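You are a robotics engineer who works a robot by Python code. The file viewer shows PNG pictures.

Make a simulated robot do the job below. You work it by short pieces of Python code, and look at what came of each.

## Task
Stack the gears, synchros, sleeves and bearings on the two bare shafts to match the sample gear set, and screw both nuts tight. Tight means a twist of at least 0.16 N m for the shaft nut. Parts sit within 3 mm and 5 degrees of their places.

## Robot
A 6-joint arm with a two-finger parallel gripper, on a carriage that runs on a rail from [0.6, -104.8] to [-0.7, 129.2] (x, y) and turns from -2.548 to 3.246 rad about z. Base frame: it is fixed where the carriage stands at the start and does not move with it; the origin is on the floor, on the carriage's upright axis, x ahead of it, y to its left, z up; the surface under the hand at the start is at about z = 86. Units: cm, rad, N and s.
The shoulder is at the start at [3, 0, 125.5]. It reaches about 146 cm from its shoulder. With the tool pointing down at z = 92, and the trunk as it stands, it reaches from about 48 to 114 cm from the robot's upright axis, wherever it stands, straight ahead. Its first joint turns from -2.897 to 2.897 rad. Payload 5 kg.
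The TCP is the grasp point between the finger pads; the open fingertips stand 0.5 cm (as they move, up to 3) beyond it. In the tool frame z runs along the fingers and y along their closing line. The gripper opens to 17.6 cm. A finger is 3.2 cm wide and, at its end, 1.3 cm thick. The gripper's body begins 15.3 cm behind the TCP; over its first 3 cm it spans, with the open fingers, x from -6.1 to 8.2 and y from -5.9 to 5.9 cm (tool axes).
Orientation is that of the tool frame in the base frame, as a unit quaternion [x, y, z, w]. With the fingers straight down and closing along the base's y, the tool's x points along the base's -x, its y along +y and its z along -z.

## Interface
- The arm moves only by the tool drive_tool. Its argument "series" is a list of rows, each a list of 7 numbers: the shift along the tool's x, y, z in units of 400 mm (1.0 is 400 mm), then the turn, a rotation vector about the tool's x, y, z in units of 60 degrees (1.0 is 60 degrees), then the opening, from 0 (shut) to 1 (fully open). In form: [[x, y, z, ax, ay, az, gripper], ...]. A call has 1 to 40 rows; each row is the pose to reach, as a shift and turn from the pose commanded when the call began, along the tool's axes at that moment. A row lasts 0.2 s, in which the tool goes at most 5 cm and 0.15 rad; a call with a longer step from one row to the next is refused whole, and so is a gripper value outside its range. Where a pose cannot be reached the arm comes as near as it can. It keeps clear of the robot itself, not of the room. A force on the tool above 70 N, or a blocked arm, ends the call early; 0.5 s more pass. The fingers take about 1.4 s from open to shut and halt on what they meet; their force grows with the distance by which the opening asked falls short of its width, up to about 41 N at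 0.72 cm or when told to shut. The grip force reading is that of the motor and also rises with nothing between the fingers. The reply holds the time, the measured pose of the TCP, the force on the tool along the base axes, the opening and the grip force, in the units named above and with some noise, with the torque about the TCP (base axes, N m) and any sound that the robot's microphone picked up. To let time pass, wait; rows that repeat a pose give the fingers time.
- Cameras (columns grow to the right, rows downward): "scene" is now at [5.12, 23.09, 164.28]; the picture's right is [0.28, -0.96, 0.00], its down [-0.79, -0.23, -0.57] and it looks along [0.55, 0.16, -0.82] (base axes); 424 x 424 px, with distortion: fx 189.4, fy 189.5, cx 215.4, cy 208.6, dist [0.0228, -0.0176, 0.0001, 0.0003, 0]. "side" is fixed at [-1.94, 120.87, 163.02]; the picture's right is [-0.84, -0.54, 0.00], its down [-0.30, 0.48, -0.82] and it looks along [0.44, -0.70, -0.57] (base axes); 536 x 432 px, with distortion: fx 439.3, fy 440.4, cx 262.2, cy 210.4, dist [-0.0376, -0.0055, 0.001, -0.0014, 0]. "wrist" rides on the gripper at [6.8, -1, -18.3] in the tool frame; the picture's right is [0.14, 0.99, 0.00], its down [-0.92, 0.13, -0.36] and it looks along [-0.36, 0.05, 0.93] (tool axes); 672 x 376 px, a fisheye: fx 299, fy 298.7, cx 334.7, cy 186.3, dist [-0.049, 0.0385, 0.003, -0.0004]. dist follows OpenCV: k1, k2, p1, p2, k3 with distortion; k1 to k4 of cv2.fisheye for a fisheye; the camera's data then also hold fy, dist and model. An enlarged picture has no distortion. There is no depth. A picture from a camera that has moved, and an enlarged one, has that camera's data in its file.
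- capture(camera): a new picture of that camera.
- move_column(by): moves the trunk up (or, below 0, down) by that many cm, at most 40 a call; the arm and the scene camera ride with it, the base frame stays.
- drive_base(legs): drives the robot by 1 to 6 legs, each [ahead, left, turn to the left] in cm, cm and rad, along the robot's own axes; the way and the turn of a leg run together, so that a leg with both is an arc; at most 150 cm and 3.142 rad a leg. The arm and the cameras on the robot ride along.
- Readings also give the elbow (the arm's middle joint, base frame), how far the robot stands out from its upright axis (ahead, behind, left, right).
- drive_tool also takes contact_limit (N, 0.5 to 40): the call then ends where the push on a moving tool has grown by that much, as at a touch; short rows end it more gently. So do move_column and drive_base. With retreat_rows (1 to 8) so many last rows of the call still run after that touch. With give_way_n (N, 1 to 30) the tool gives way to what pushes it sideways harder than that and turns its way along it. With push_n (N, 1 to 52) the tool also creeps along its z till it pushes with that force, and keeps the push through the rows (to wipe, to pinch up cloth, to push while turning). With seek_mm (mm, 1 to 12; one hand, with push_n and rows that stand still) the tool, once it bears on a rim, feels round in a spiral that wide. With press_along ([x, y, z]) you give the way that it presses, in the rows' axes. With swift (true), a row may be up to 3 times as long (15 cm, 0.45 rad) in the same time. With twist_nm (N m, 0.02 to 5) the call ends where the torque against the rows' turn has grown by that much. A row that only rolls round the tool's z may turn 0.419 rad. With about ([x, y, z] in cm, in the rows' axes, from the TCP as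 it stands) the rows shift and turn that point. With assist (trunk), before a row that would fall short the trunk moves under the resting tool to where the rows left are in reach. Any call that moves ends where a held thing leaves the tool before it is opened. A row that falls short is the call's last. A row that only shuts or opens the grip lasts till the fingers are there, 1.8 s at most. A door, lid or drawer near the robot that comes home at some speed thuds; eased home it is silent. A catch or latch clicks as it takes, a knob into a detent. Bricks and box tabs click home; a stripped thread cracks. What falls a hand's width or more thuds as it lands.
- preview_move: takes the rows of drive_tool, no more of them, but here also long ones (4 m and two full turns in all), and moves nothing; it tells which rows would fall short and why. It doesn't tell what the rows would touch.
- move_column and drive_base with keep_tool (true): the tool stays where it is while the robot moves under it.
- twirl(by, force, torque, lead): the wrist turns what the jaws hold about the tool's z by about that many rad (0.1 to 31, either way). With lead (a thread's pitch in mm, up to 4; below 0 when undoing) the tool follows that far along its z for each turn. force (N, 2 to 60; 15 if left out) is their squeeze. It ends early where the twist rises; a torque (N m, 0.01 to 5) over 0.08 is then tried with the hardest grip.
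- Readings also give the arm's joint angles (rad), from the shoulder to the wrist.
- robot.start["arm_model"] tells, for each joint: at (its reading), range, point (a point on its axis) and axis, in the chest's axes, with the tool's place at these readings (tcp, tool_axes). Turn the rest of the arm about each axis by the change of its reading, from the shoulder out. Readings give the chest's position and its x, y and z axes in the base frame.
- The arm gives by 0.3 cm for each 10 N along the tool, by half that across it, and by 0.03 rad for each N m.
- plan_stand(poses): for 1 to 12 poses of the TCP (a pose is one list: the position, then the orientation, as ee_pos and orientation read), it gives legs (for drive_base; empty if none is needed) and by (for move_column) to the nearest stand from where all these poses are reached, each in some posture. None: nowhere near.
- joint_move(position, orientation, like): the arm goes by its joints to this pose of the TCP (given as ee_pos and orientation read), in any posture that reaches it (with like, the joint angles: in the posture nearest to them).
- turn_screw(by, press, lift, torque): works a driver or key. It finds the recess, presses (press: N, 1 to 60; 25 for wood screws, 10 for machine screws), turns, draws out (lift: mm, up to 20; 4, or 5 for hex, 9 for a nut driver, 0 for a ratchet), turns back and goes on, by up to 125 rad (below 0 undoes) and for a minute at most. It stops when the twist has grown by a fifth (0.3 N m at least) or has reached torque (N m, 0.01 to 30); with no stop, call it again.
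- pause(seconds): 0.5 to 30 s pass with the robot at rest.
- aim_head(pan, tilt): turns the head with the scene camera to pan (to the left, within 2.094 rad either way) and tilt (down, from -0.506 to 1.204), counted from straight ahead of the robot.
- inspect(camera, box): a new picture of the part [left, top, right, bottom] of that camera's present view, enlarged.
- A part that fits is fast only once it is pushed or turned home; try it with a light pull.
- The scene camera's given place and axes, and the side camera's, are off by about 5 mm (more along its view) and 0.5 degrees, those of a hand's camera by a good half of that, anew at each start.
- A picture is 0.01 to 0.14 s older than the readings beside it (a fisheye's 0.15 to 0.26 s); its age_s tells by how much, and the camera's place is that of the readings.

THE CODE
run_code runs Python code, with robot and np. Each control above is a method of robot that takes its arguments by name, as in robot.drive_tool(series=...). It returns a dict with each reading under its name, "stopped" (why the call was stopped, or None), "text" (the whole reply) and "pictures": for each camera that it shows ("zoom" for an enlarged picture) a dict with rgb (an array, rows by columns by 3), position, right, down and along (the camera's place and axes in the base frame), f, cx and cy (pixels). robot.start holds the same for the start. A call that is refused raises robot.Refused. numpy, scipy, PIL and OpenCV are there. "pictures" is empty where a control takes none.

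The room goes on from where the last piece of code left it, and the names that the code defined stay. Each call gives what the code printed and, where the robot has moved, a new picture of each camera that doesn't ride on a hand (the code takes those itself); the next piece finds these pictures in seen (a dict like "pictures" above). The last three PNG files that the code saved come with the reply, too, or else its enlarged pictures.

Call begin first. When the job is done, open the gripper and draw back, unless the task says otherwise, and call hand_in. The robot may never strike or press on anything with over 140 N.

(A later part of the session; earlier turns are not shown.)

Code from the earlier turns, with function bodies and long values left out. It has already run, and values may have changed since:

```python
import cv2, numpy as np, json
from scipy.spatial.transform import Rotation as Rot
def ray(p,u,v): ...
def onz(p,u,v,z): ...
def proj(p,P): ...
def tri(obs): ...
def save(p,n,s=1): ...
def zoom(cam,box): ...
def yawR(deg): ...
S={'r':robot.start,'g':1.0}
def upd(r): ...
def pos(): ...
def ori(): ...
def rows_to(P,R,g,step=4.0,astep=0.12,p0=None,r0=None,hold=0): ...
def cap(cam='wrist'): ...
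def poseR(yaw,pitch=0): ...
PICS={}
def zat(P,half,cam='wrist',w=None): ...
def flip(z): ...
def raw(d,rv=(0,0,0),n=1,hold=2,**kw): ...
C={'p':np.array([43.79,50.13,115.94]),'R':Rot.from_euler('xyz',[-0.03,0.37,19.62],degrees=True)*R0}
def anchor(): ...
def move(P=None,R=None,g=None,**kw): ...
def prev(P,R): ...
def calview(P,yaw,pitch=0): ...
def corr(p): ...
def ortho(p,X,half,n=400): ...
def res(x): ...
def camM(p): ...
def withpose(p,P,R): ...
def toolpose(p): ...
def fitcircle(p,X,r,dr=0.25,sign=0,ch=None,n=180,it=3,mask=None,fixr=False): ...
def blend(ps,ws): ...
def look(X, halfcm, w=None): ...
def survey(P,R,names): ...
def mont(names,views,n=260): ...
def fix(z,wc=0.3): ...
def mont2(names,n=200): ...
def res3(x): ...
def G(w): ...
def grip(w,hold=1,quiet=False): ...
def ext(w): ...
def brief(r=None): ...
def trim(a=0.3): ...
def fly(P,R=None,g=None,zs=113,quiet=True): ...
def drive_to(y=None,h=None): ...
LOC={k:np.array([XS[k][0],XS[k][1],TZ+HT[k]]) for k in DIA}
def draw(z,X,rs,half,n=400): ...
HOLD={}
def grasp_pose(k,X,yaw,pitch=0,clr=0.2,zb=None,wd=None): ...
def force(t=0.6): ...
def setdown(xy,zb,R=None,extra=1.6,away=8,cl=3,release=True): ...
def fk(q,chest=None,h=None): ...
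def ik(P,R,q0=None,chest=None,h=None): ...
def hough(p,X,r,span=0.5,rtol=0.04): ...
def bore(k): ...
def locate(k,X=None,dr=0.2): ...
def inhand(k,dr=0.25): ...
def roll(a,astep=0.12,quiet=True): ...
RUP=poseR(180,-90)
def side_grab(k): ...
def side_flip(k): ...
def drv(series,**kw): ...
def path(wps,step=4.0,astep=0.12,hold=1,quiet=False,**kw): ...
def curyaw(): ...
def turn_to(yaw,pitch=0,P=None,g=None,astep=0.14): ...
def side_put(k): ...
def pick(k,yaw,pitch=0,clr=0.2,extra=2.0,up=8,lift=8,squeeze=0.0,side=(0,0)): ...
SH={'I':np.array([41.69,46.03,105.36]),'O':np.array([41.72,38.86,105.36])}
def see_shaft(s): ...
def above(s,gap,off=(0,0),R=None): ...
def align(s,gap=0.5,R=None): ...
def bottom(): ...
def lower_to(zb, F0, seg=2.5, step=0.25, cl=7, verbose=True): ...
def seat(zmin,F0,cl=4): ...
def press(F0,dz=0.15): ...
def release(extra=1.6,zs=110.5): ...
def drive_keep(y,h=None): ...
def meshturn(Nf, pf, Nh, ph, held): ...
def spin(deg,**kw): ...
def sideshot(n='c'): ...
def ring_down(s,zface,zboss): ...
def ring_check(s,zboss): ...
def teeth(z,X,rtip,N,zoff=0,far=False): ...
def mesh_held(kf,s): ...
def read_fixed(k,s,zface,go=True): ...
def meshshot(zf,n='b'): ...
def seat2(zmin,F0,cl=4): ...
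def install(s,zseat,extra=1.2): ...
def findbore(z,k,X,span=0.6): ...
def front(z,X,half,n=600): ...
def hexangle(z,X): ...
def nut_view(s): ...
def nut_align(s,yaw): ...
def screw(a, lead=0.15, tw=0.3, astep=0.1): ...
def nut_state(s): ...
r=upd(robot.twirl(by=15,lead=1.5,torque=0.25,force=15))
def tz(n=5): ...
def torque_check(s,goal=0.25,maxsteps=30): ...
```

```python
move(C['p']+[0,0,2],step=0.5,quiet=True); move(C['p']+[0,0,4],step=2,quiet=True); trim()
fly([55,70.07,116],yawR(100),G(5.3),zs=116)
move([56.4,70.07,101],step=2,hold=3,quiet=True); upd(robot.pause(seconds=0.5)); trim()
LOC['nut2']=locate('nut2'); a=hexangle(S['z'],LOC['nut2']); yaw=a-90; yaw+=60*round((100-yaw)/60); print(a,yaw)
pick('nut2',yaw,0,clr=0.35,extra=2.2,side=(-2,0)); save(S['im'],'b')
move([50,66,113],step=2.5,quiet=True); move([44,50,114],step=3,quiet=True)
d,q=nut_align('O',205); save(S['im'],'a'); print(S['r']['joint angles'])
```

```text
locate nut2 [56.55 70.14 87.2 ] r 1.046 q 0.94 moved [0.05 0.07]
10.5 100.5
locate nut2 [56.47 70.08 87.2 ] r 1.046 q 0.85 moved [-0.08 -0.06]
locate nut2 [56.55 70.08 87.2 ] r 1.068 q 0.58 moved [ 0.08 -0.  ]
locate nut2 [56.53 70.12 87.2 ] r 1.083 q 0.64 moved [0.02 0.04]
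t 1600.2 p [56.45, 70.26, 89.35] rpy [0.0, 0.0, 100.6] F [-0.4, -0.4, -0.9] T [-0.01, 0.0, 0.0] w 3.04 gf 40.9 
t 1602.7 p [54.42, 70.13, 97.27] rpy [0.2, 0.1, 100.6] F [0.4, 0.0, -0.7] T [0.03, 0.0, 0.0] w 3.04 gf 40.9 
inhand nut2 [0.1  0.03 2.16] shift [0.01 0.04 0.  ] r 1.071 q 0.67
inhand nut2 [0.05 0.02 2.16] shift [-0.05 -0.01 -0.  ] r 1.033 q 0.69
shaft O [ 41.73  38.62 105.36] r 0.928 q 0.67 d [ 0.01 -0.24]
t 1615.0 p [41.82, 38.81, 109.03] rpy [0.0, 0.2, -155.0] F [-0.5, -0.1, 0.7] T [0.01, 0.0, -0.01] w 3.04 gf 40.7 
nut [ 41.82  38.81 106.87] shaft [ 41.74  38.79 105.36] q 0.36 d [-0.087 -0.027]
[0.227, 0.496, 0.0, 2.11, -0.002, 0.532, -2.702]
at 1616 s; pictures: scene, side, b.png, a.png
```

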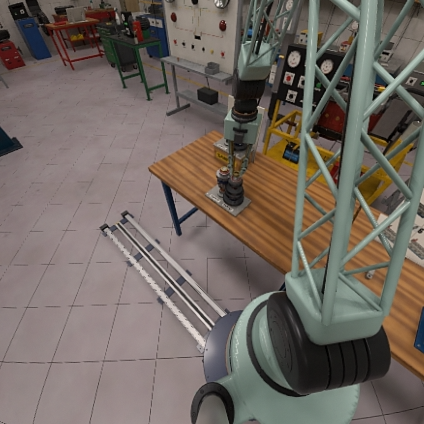

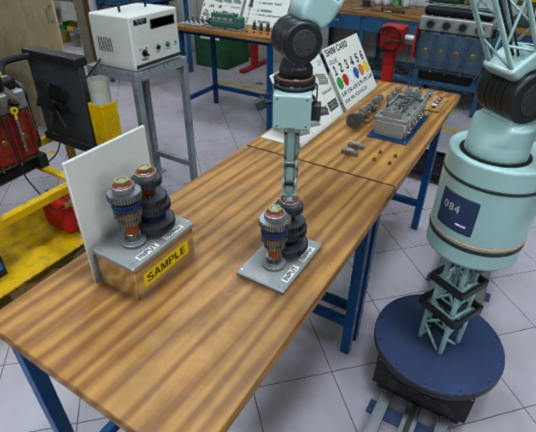

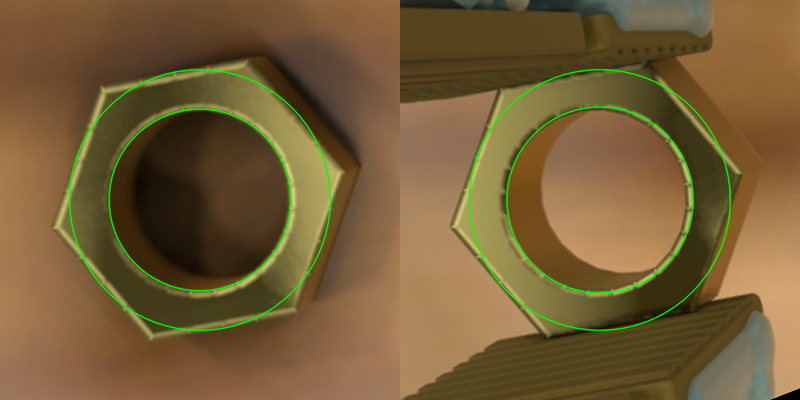

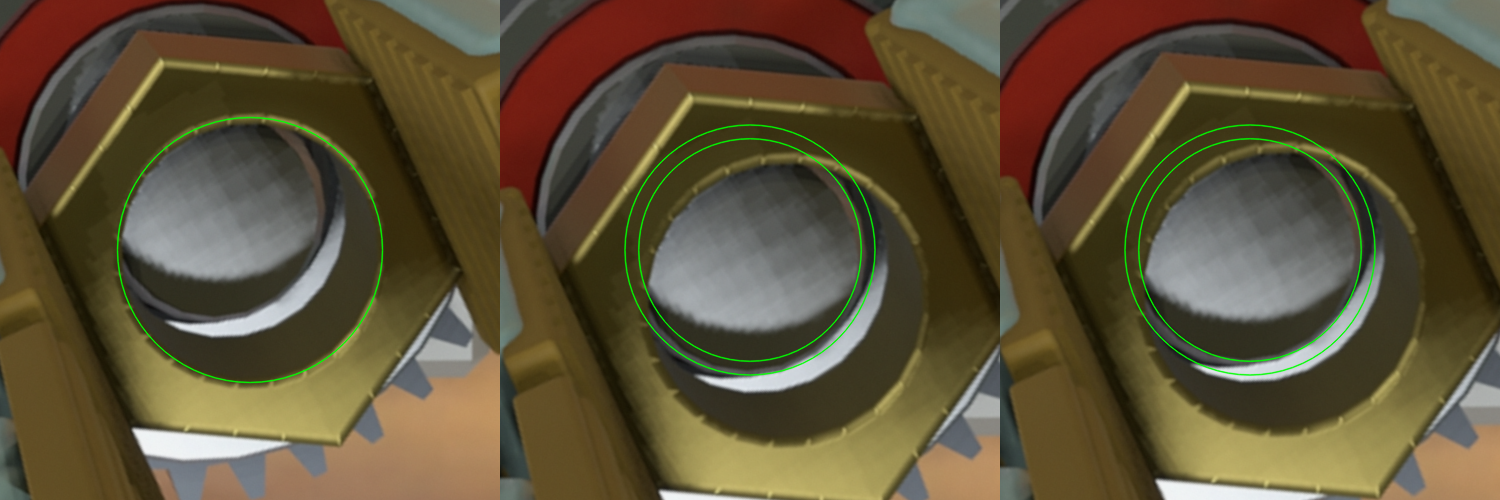

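```python
move(C['p']+[-0.09,0.02,0],hold=3,quiet=True)
F0=np.mean([force()[0] for i in range(2)],0); S['F0']=F0; print(F0)
b,st_=seat2(104.3,F0,cl=3); print(b,st_)
assert st_ and b<105.0
d,q=nut_view('O'); save(S['im'],'a')
for i in range(4):
    r=screw(1.15,tw=0.2); F,T=force(0.8); print(round(bottom(),2),(F-F0).round(1),T,r['stopped'])
    assert not r['stopped']
    dF=F-F0
    if np.linalg.norm(dF[:2])>2: move(C['p']+[dF[0]*0.012,dF[1]*0.012,0],quiet=True)
move(C['p']+[0,0,0.32],step=0.06,hold=2,quiet=True); F,T=force(0.8); print('pull',round(bottom(),2),(F-F0).round(1),T)
move(C['p']-[0,0,0.17],step=0.06,hold=2,quiet=True); F,T=force(0.8); print('back',round(bottom(),2),(F-F0).round(1),T)
```

```text
[-0.05 -0.1  -0.95]
t 1620.7 p [41.73, 38.83, 108.0] rpy [0.0, 0.2, -154.9] F [1.3, 0.1, 1.0] T [-0.04, 0.03, -0.01] w 3.04 gf 40.4 stopped in row 13: the force on the tool changed by as much as was ask
seat: bottom 104.64 104.64 dF [-0.1 -0.1  4.8]
104.64031346084425 True
nut [ 41.74  38.77 105.86] shaft [ 41.8   38.82 105.36] q 0.48 d [0.062 0.055]
104.73 [-0.8 -1.6  6.4] [-0.02  0.03  0.  ] None
104.66 [ 0.6 -0.4  3.6] [0.01 0.   0.02] None
104.56 [2.  2.  7.2] [-0.09 -0.07  0.03] None
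104.57 [-0.4 -0.4  4.6] [0.01 0.05 0.03] None
pull 104.57 [-0.6  0.1 -4.8] [ 0.    0.02 -0.04]
back 104.57 [-0.2 -0.   0.8] [-0.03 -0.02  0.  ]
at 1643 s; pictures: scene, side, a.png
```

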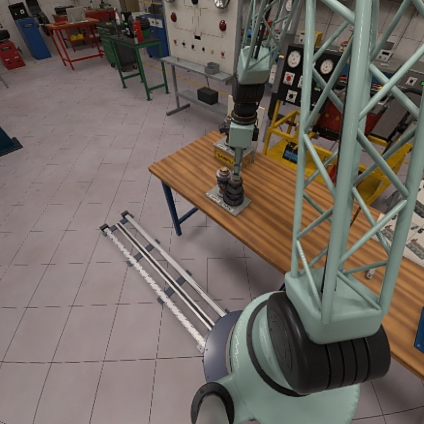

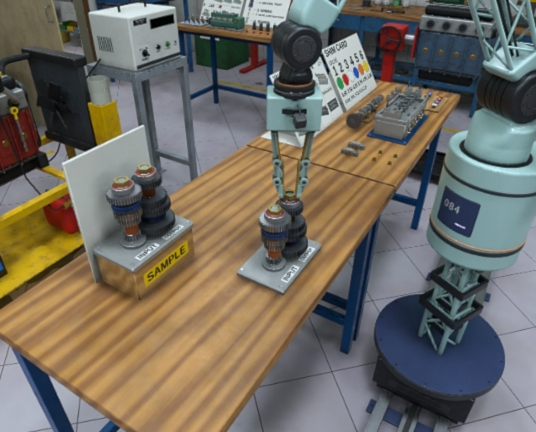

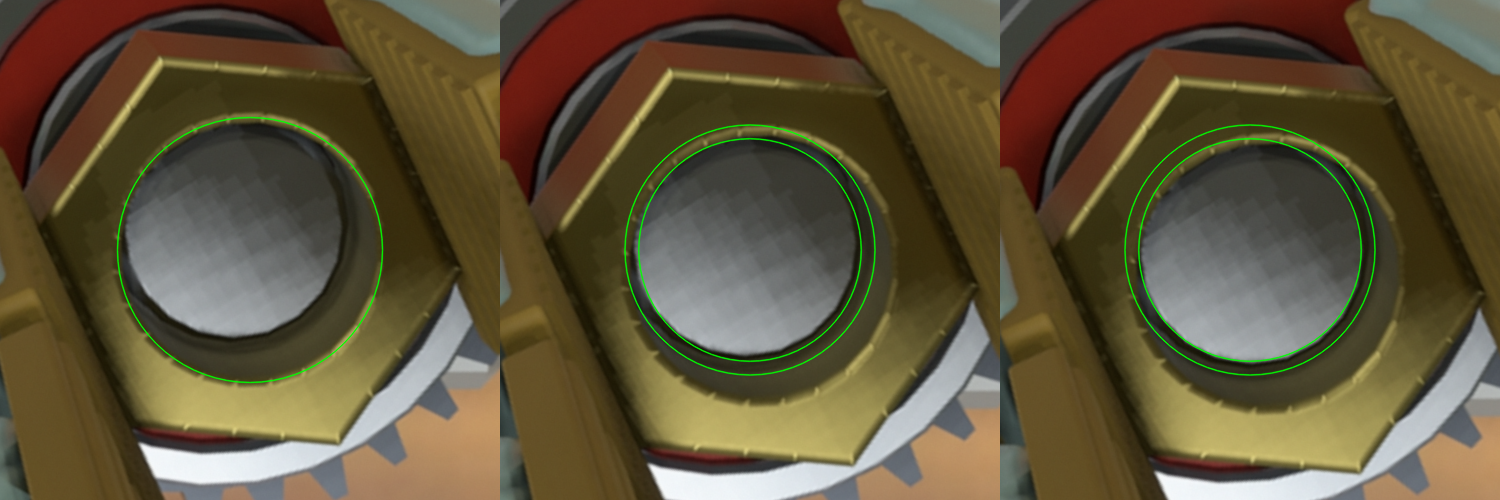

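```python
for i in range(3):
    r=upd(robot.twirl(by=31 if i==0 else 10,lead=1.5,torque=0.25,force=15)); print([l for l in r['text'].split('\n') if l.split(':')[0] in('ee_pos','fingers rolled','strokes','stopped','sound','sounds')],r['stopped'])
    S['g']=G(r['gripper_width']); anchor()
    move([SH['O'][0],SH['O'][1],107.6],yawR(curyaw()),step=0.2,hold=2)
    if 'torque asked' in r['text']: break
Xf,a,z=nut_state('O'); save(S['im'],'a'); save(zoom('side',[268,180,308,220]),'b',1.5)
```

```text
['ee_pos: [41.81, 38.95, 107.45]', 'fingers rolled: 19.548', 'strokes: 7'] None
t 1709.7 p [41.64, 38.69, 107.52] rpy [0.2, 0.3, -98.9] F [0.0, 0.5, 0.7] T [-0.05, 0.02, -0.02] w 4.55 gf 0.1 
['ee_pos: [41.72, 38.88, 107.57]', 'fingers rolled: 0.716', 'strokes: 2', 'stopped: the twist at the wrist rose to the torque asked for'] the twist at the wrist rose to the torque asked for
t 1730.3 p [41.71, 38.88, 107.57] rpy [-0.1, -0.1, 90.5] F [-0.6, 0.0, -0.1] T [0.02, 0.02, 0.0] w 4.55 gf 0.1 
nut at [ 41.64  38.85 105.41] 1.069 0.61 flats 1.0 tool yaw 90.5 tcp [ 41.69  38.84 107.58]
at 1731 s; pictures: scene, side, a.png, b.png
```

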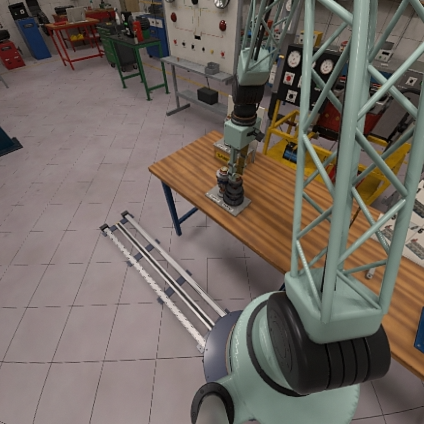

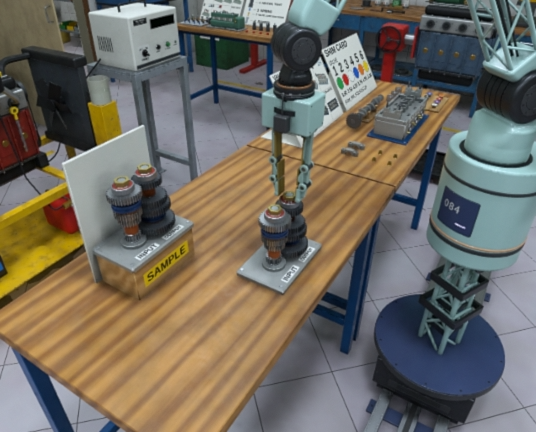

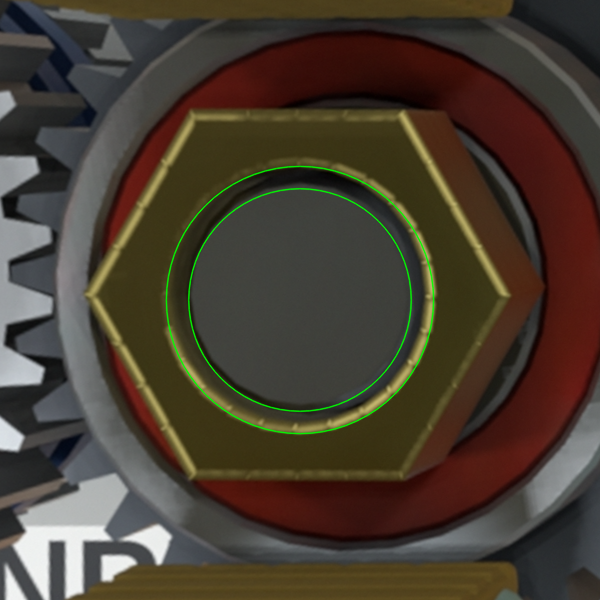

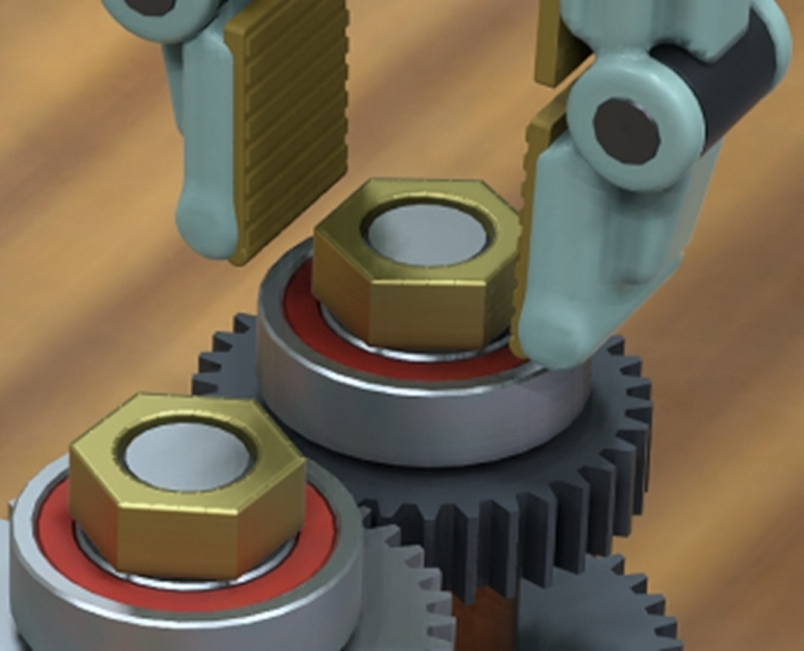

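```python
torque_check('O',goal=0.34,maxsteps=7)
move(C['p']+[0,0,2],step=0.5,quiet=True); move(C['p']+[0,0,7],step=2,quiet=True); trim()
move([36,42.5,117],yawR(90),g=1.0,step=3,quiet=True)
drive_keep(-16,1.5)
turn_to(180,0,P=[30,42.5,117])
move([24,42.5,108],RUP,astep=0.1); trim()
move([24,42.5,92],RUP,step=2,hold=3); upd(robot.pause(seconds=0.5)); trim()
w=fix(cap()); z=look([41.7,42.4,97],9,w); PICS['mine2']=z
def frontw(z,X,hw,hh,s=45):
    gy=(np.arange(int(2*hw*s))-hw*s)/s; gz=(np.arange(int(2*hh*s))-hh*s)/s
    P=np.stack([np.full((len(gz),len(gy)),X[0]),X[1]-gy[None,:]+0*gz[:,None],X[2]-gz[:,None]+0*gy[None,:]],-1)
    uv=proj(z,P.reshape(-1,3)).astype(np.float32).reshape(len(gz),len(gy),2); return cv2.remap(z['rgb'],uv[...,0].copy(),uv[...,1].copy(),cv2.INTER_CUBIC)
zs=corr(PICS['sampleSide'])
a_=frontw(zs,[69.3,62.5,106.4],9.5,10); b_=frontw(z,[41.7,42.45,97.0],9.5,10)
save(np.hstack([a_,b_]),'a')
move([24,42.5,97.3],RUP,step=2,hold=3,quiet=True); upd(robot.pause(seconds=0.5))
w=fix(cap()); z=look([41.7,42.4,103.5],6,w); save(z,'b',1.6)
```

```text
nut at [ 41.64  38.85 105.41] 1.069 0.63 flats 1.0 tool yaw 90.5 tcp [ 41.69  38.84 107.58]
gripped 3.02 [2.4 0.2 0.4] [-0.024 -0.013 -0.113]
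0 0.054 [ 3.1 -2.2 -0.1] -0.696 3.02
1 0.194 [ 3.6 -2.7 -0. ] -0.681 3.02
2 0.307 [ 5.9 -0.6 -0.2] -0.679 3.02
3 0.274 [ 5.8 -1.3 -0.3] -0.668 3.02
4 0.254 [ 3.8 -2.6  0. ] -0.648 3.02
5 0.311 [ 0.1 -0.4  0.4] -0.641 3.02
6 0.311 [2.  1.8 0.4] -0.632 3.02
held twist 0.272
nut at [ 41.71  38.8  105.41] 1.069 0.61 flats 57.5 tool yaw 86.2 tcp [ 41.69  38.69 107.59]
flats 1.0 -> 57.5
t 1766.0 p [35.63, 42.71, 116.94] rpy [-0.1, -0.1, 90.5] F [-0.2, 0.5, -0.9] T [0.0, 0.02, -0.01] w 17.56 gf 0.2 
[0.17, -16.06, 125.53] [0.24, -16.14, 1.505]
t 1773.3 p [24.0, 42.77, 107.96] rpy [90.0, 89.9, -90.0] F [-0.7, 0.3, 0.2] T [-0.01, 0.07, 0.01] w 17.56 gf 0.0 
t 1775.5 p [24.06, 42.43, 92.01] rpy [-90.0, 89.8, 90.0] F [0.5, 0.5, -0.3] T [0.03, 0.0, 0.01] w 17.56 gf 0.1
at 1778 s; pictures: scene, side, a.png, b.png
```

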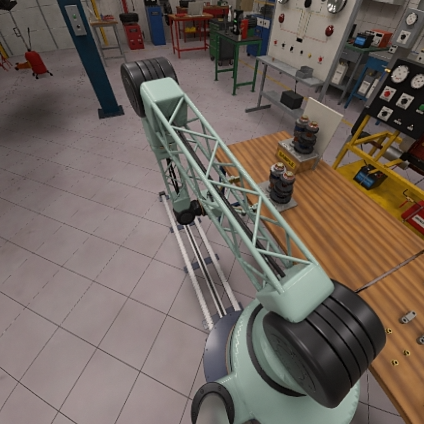

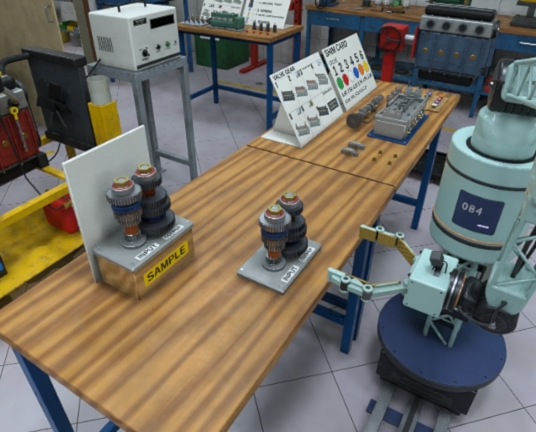

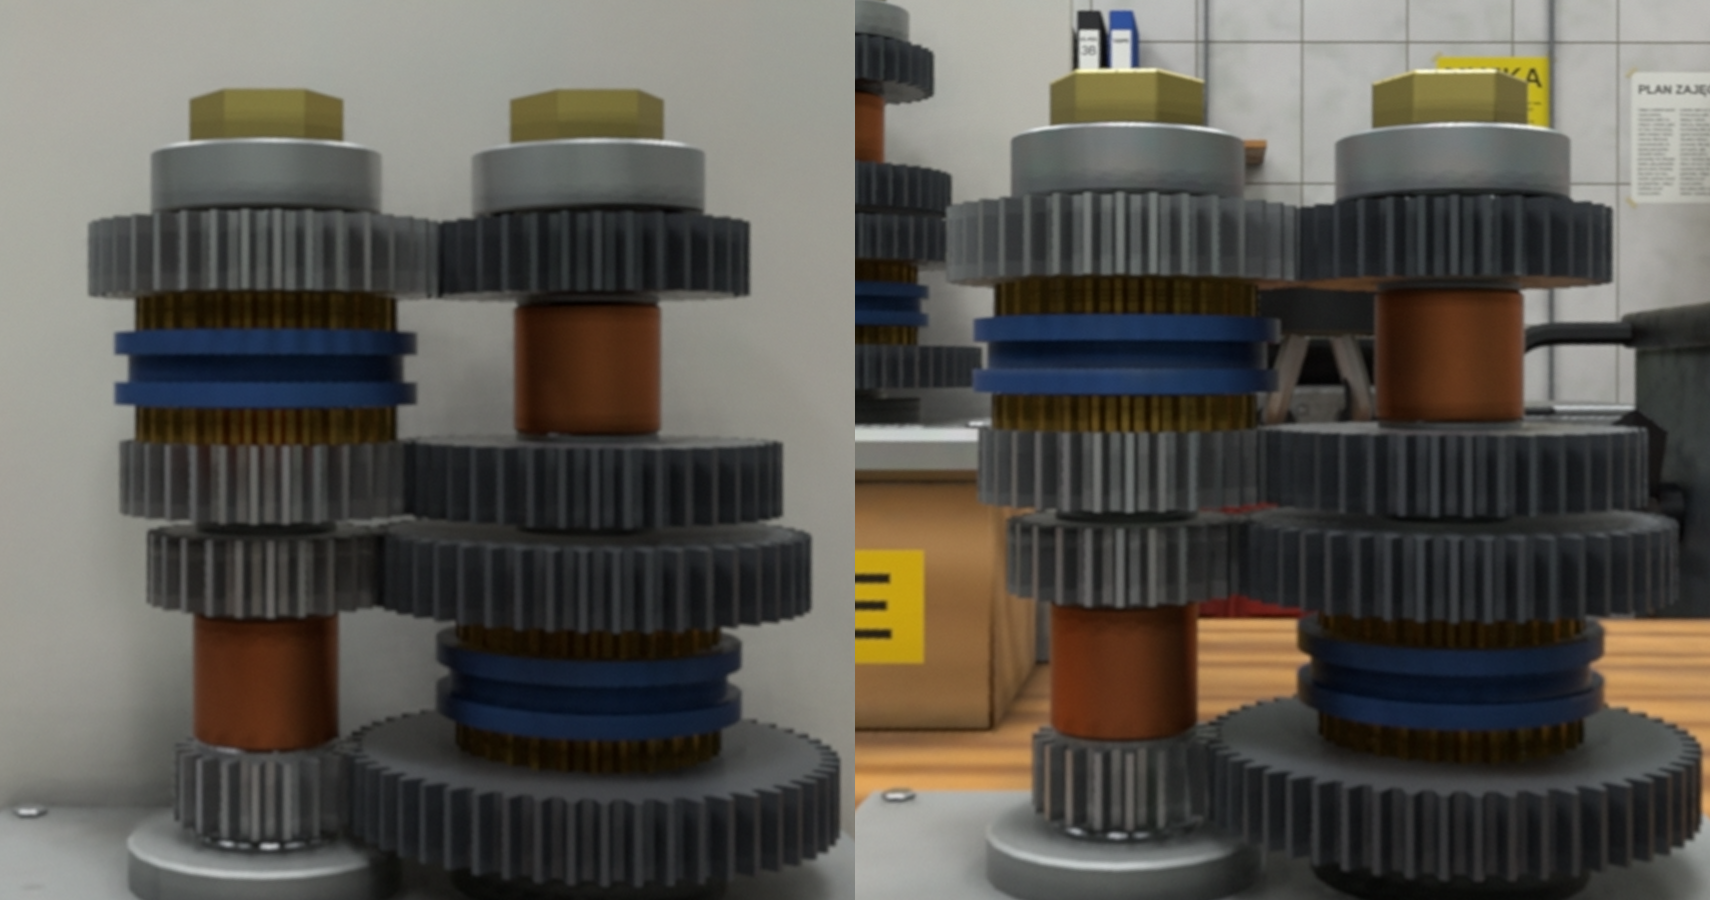

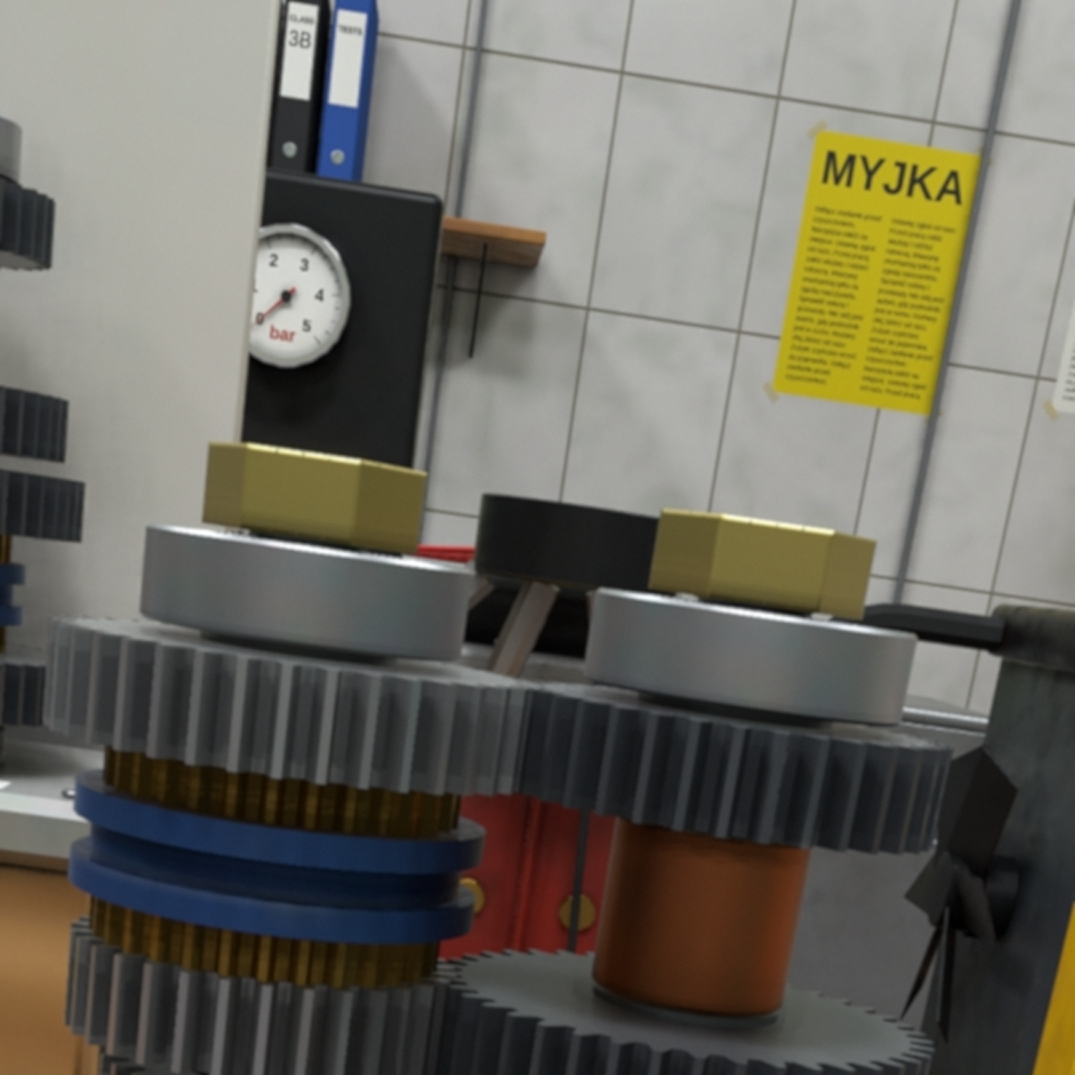

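```python
move([24,42.5,112],RUP,step=2.5,quiet=True)
move([32,42.5,124],yawR(180),astep=0.1,quiet=True)
turn_to(70,0,P=[48,16,130],g=1.0)
upd(robot.pause(seconds=1)); brief()
s1=cap('side'); s0=robot.start['pictures']['side']
df=cv2.GaussianBlur(np.abs(s1['rgb'].astype(np.float32)-s0['rgb']).mean(2),(0,0),1)
save(np.hstack([s1['rgb'],np.dstack([np.clip(df*4,0,255).astype(np.uint8)]*3)]),'a',1.5)
save(zoom('side',[80,150,340,310]),'b',2)
```

```text
t 1787.8 p [47.83, 15.89, 130.06] rpy [0.2, 0.0, 70.0] F [0.3, 0.5, 0.0] T [0.0, -0.01, 0.03] w 17.56 gf 0.2
at 1788 s; pictures: scene, side, a.png, b.png
```

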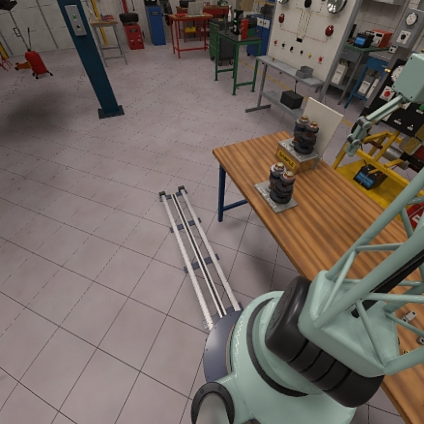

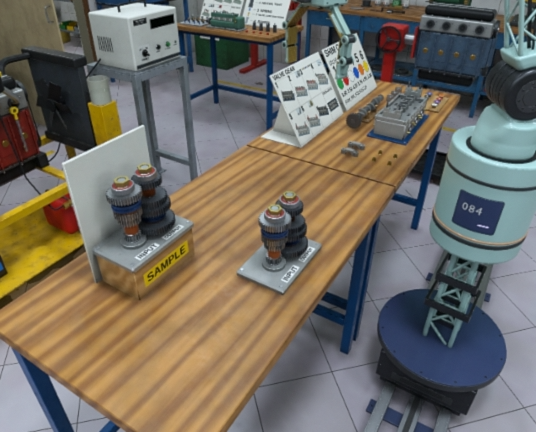

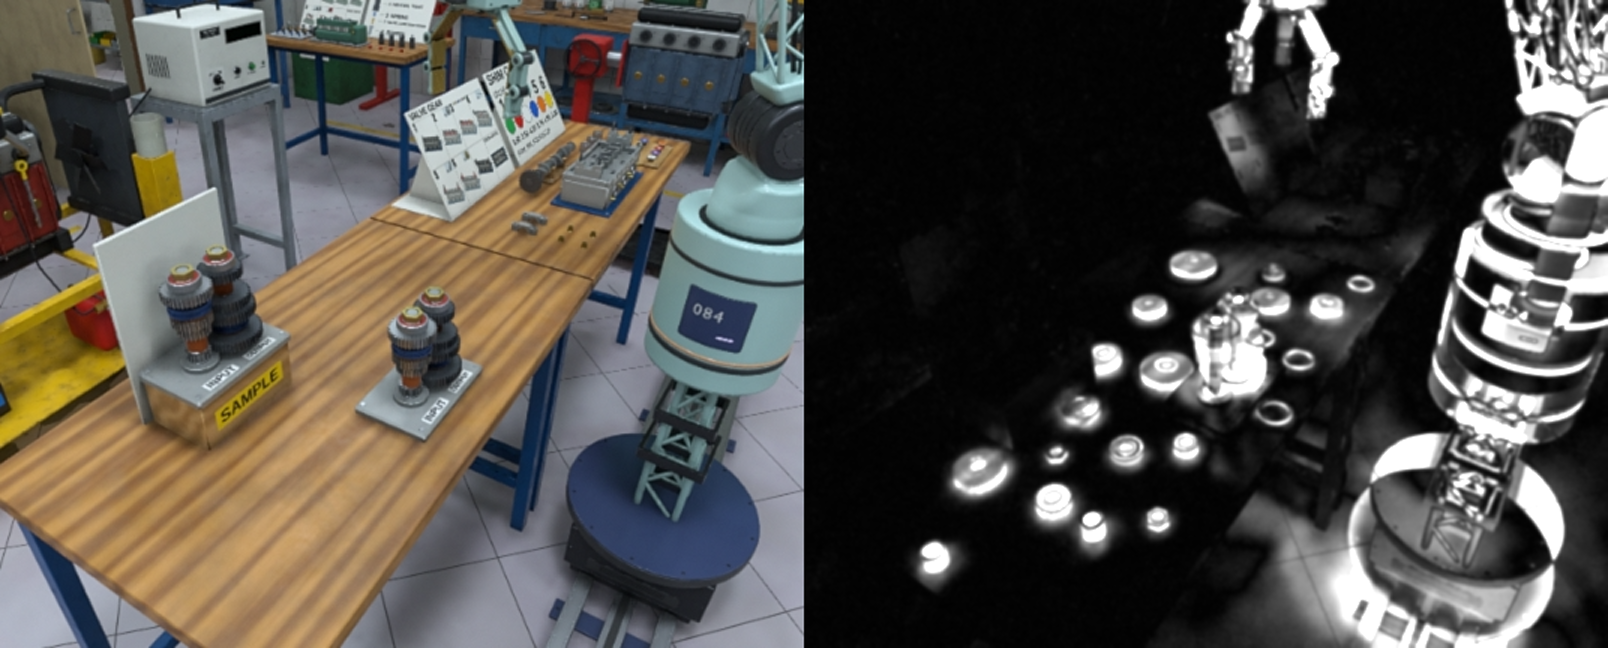

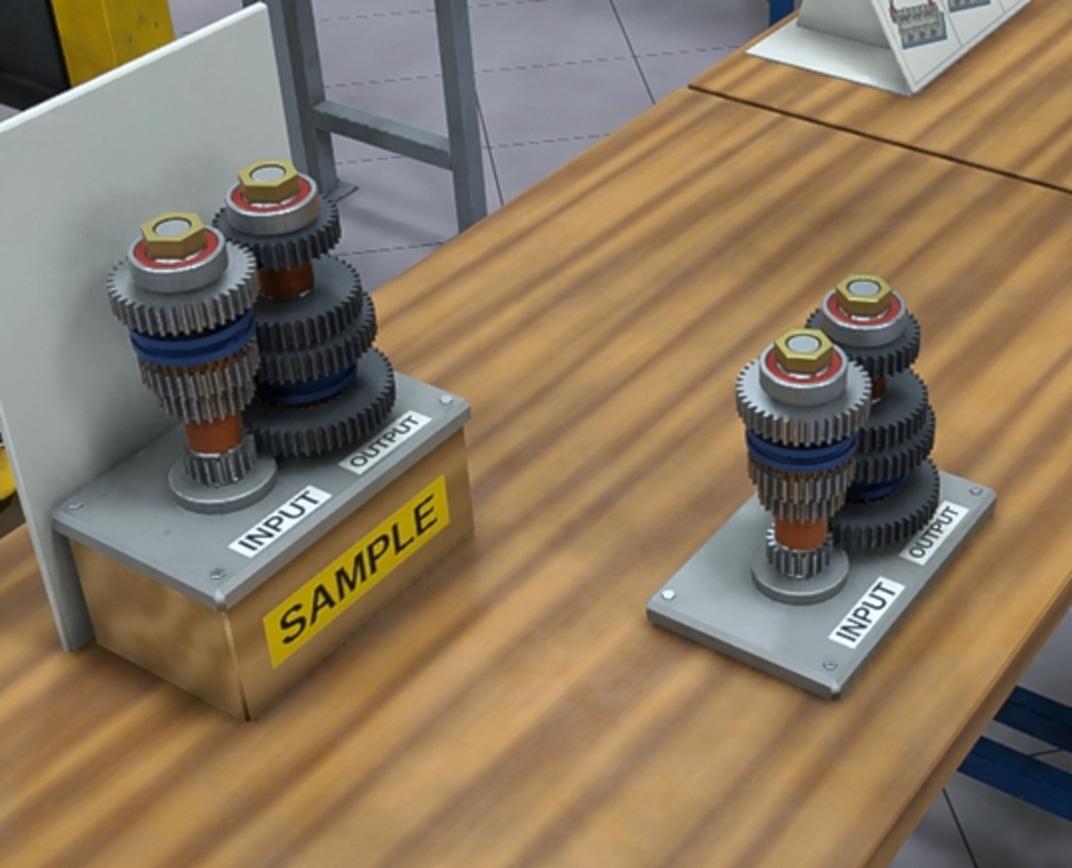

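Request:
hand_in()

```text
Handed in.
```

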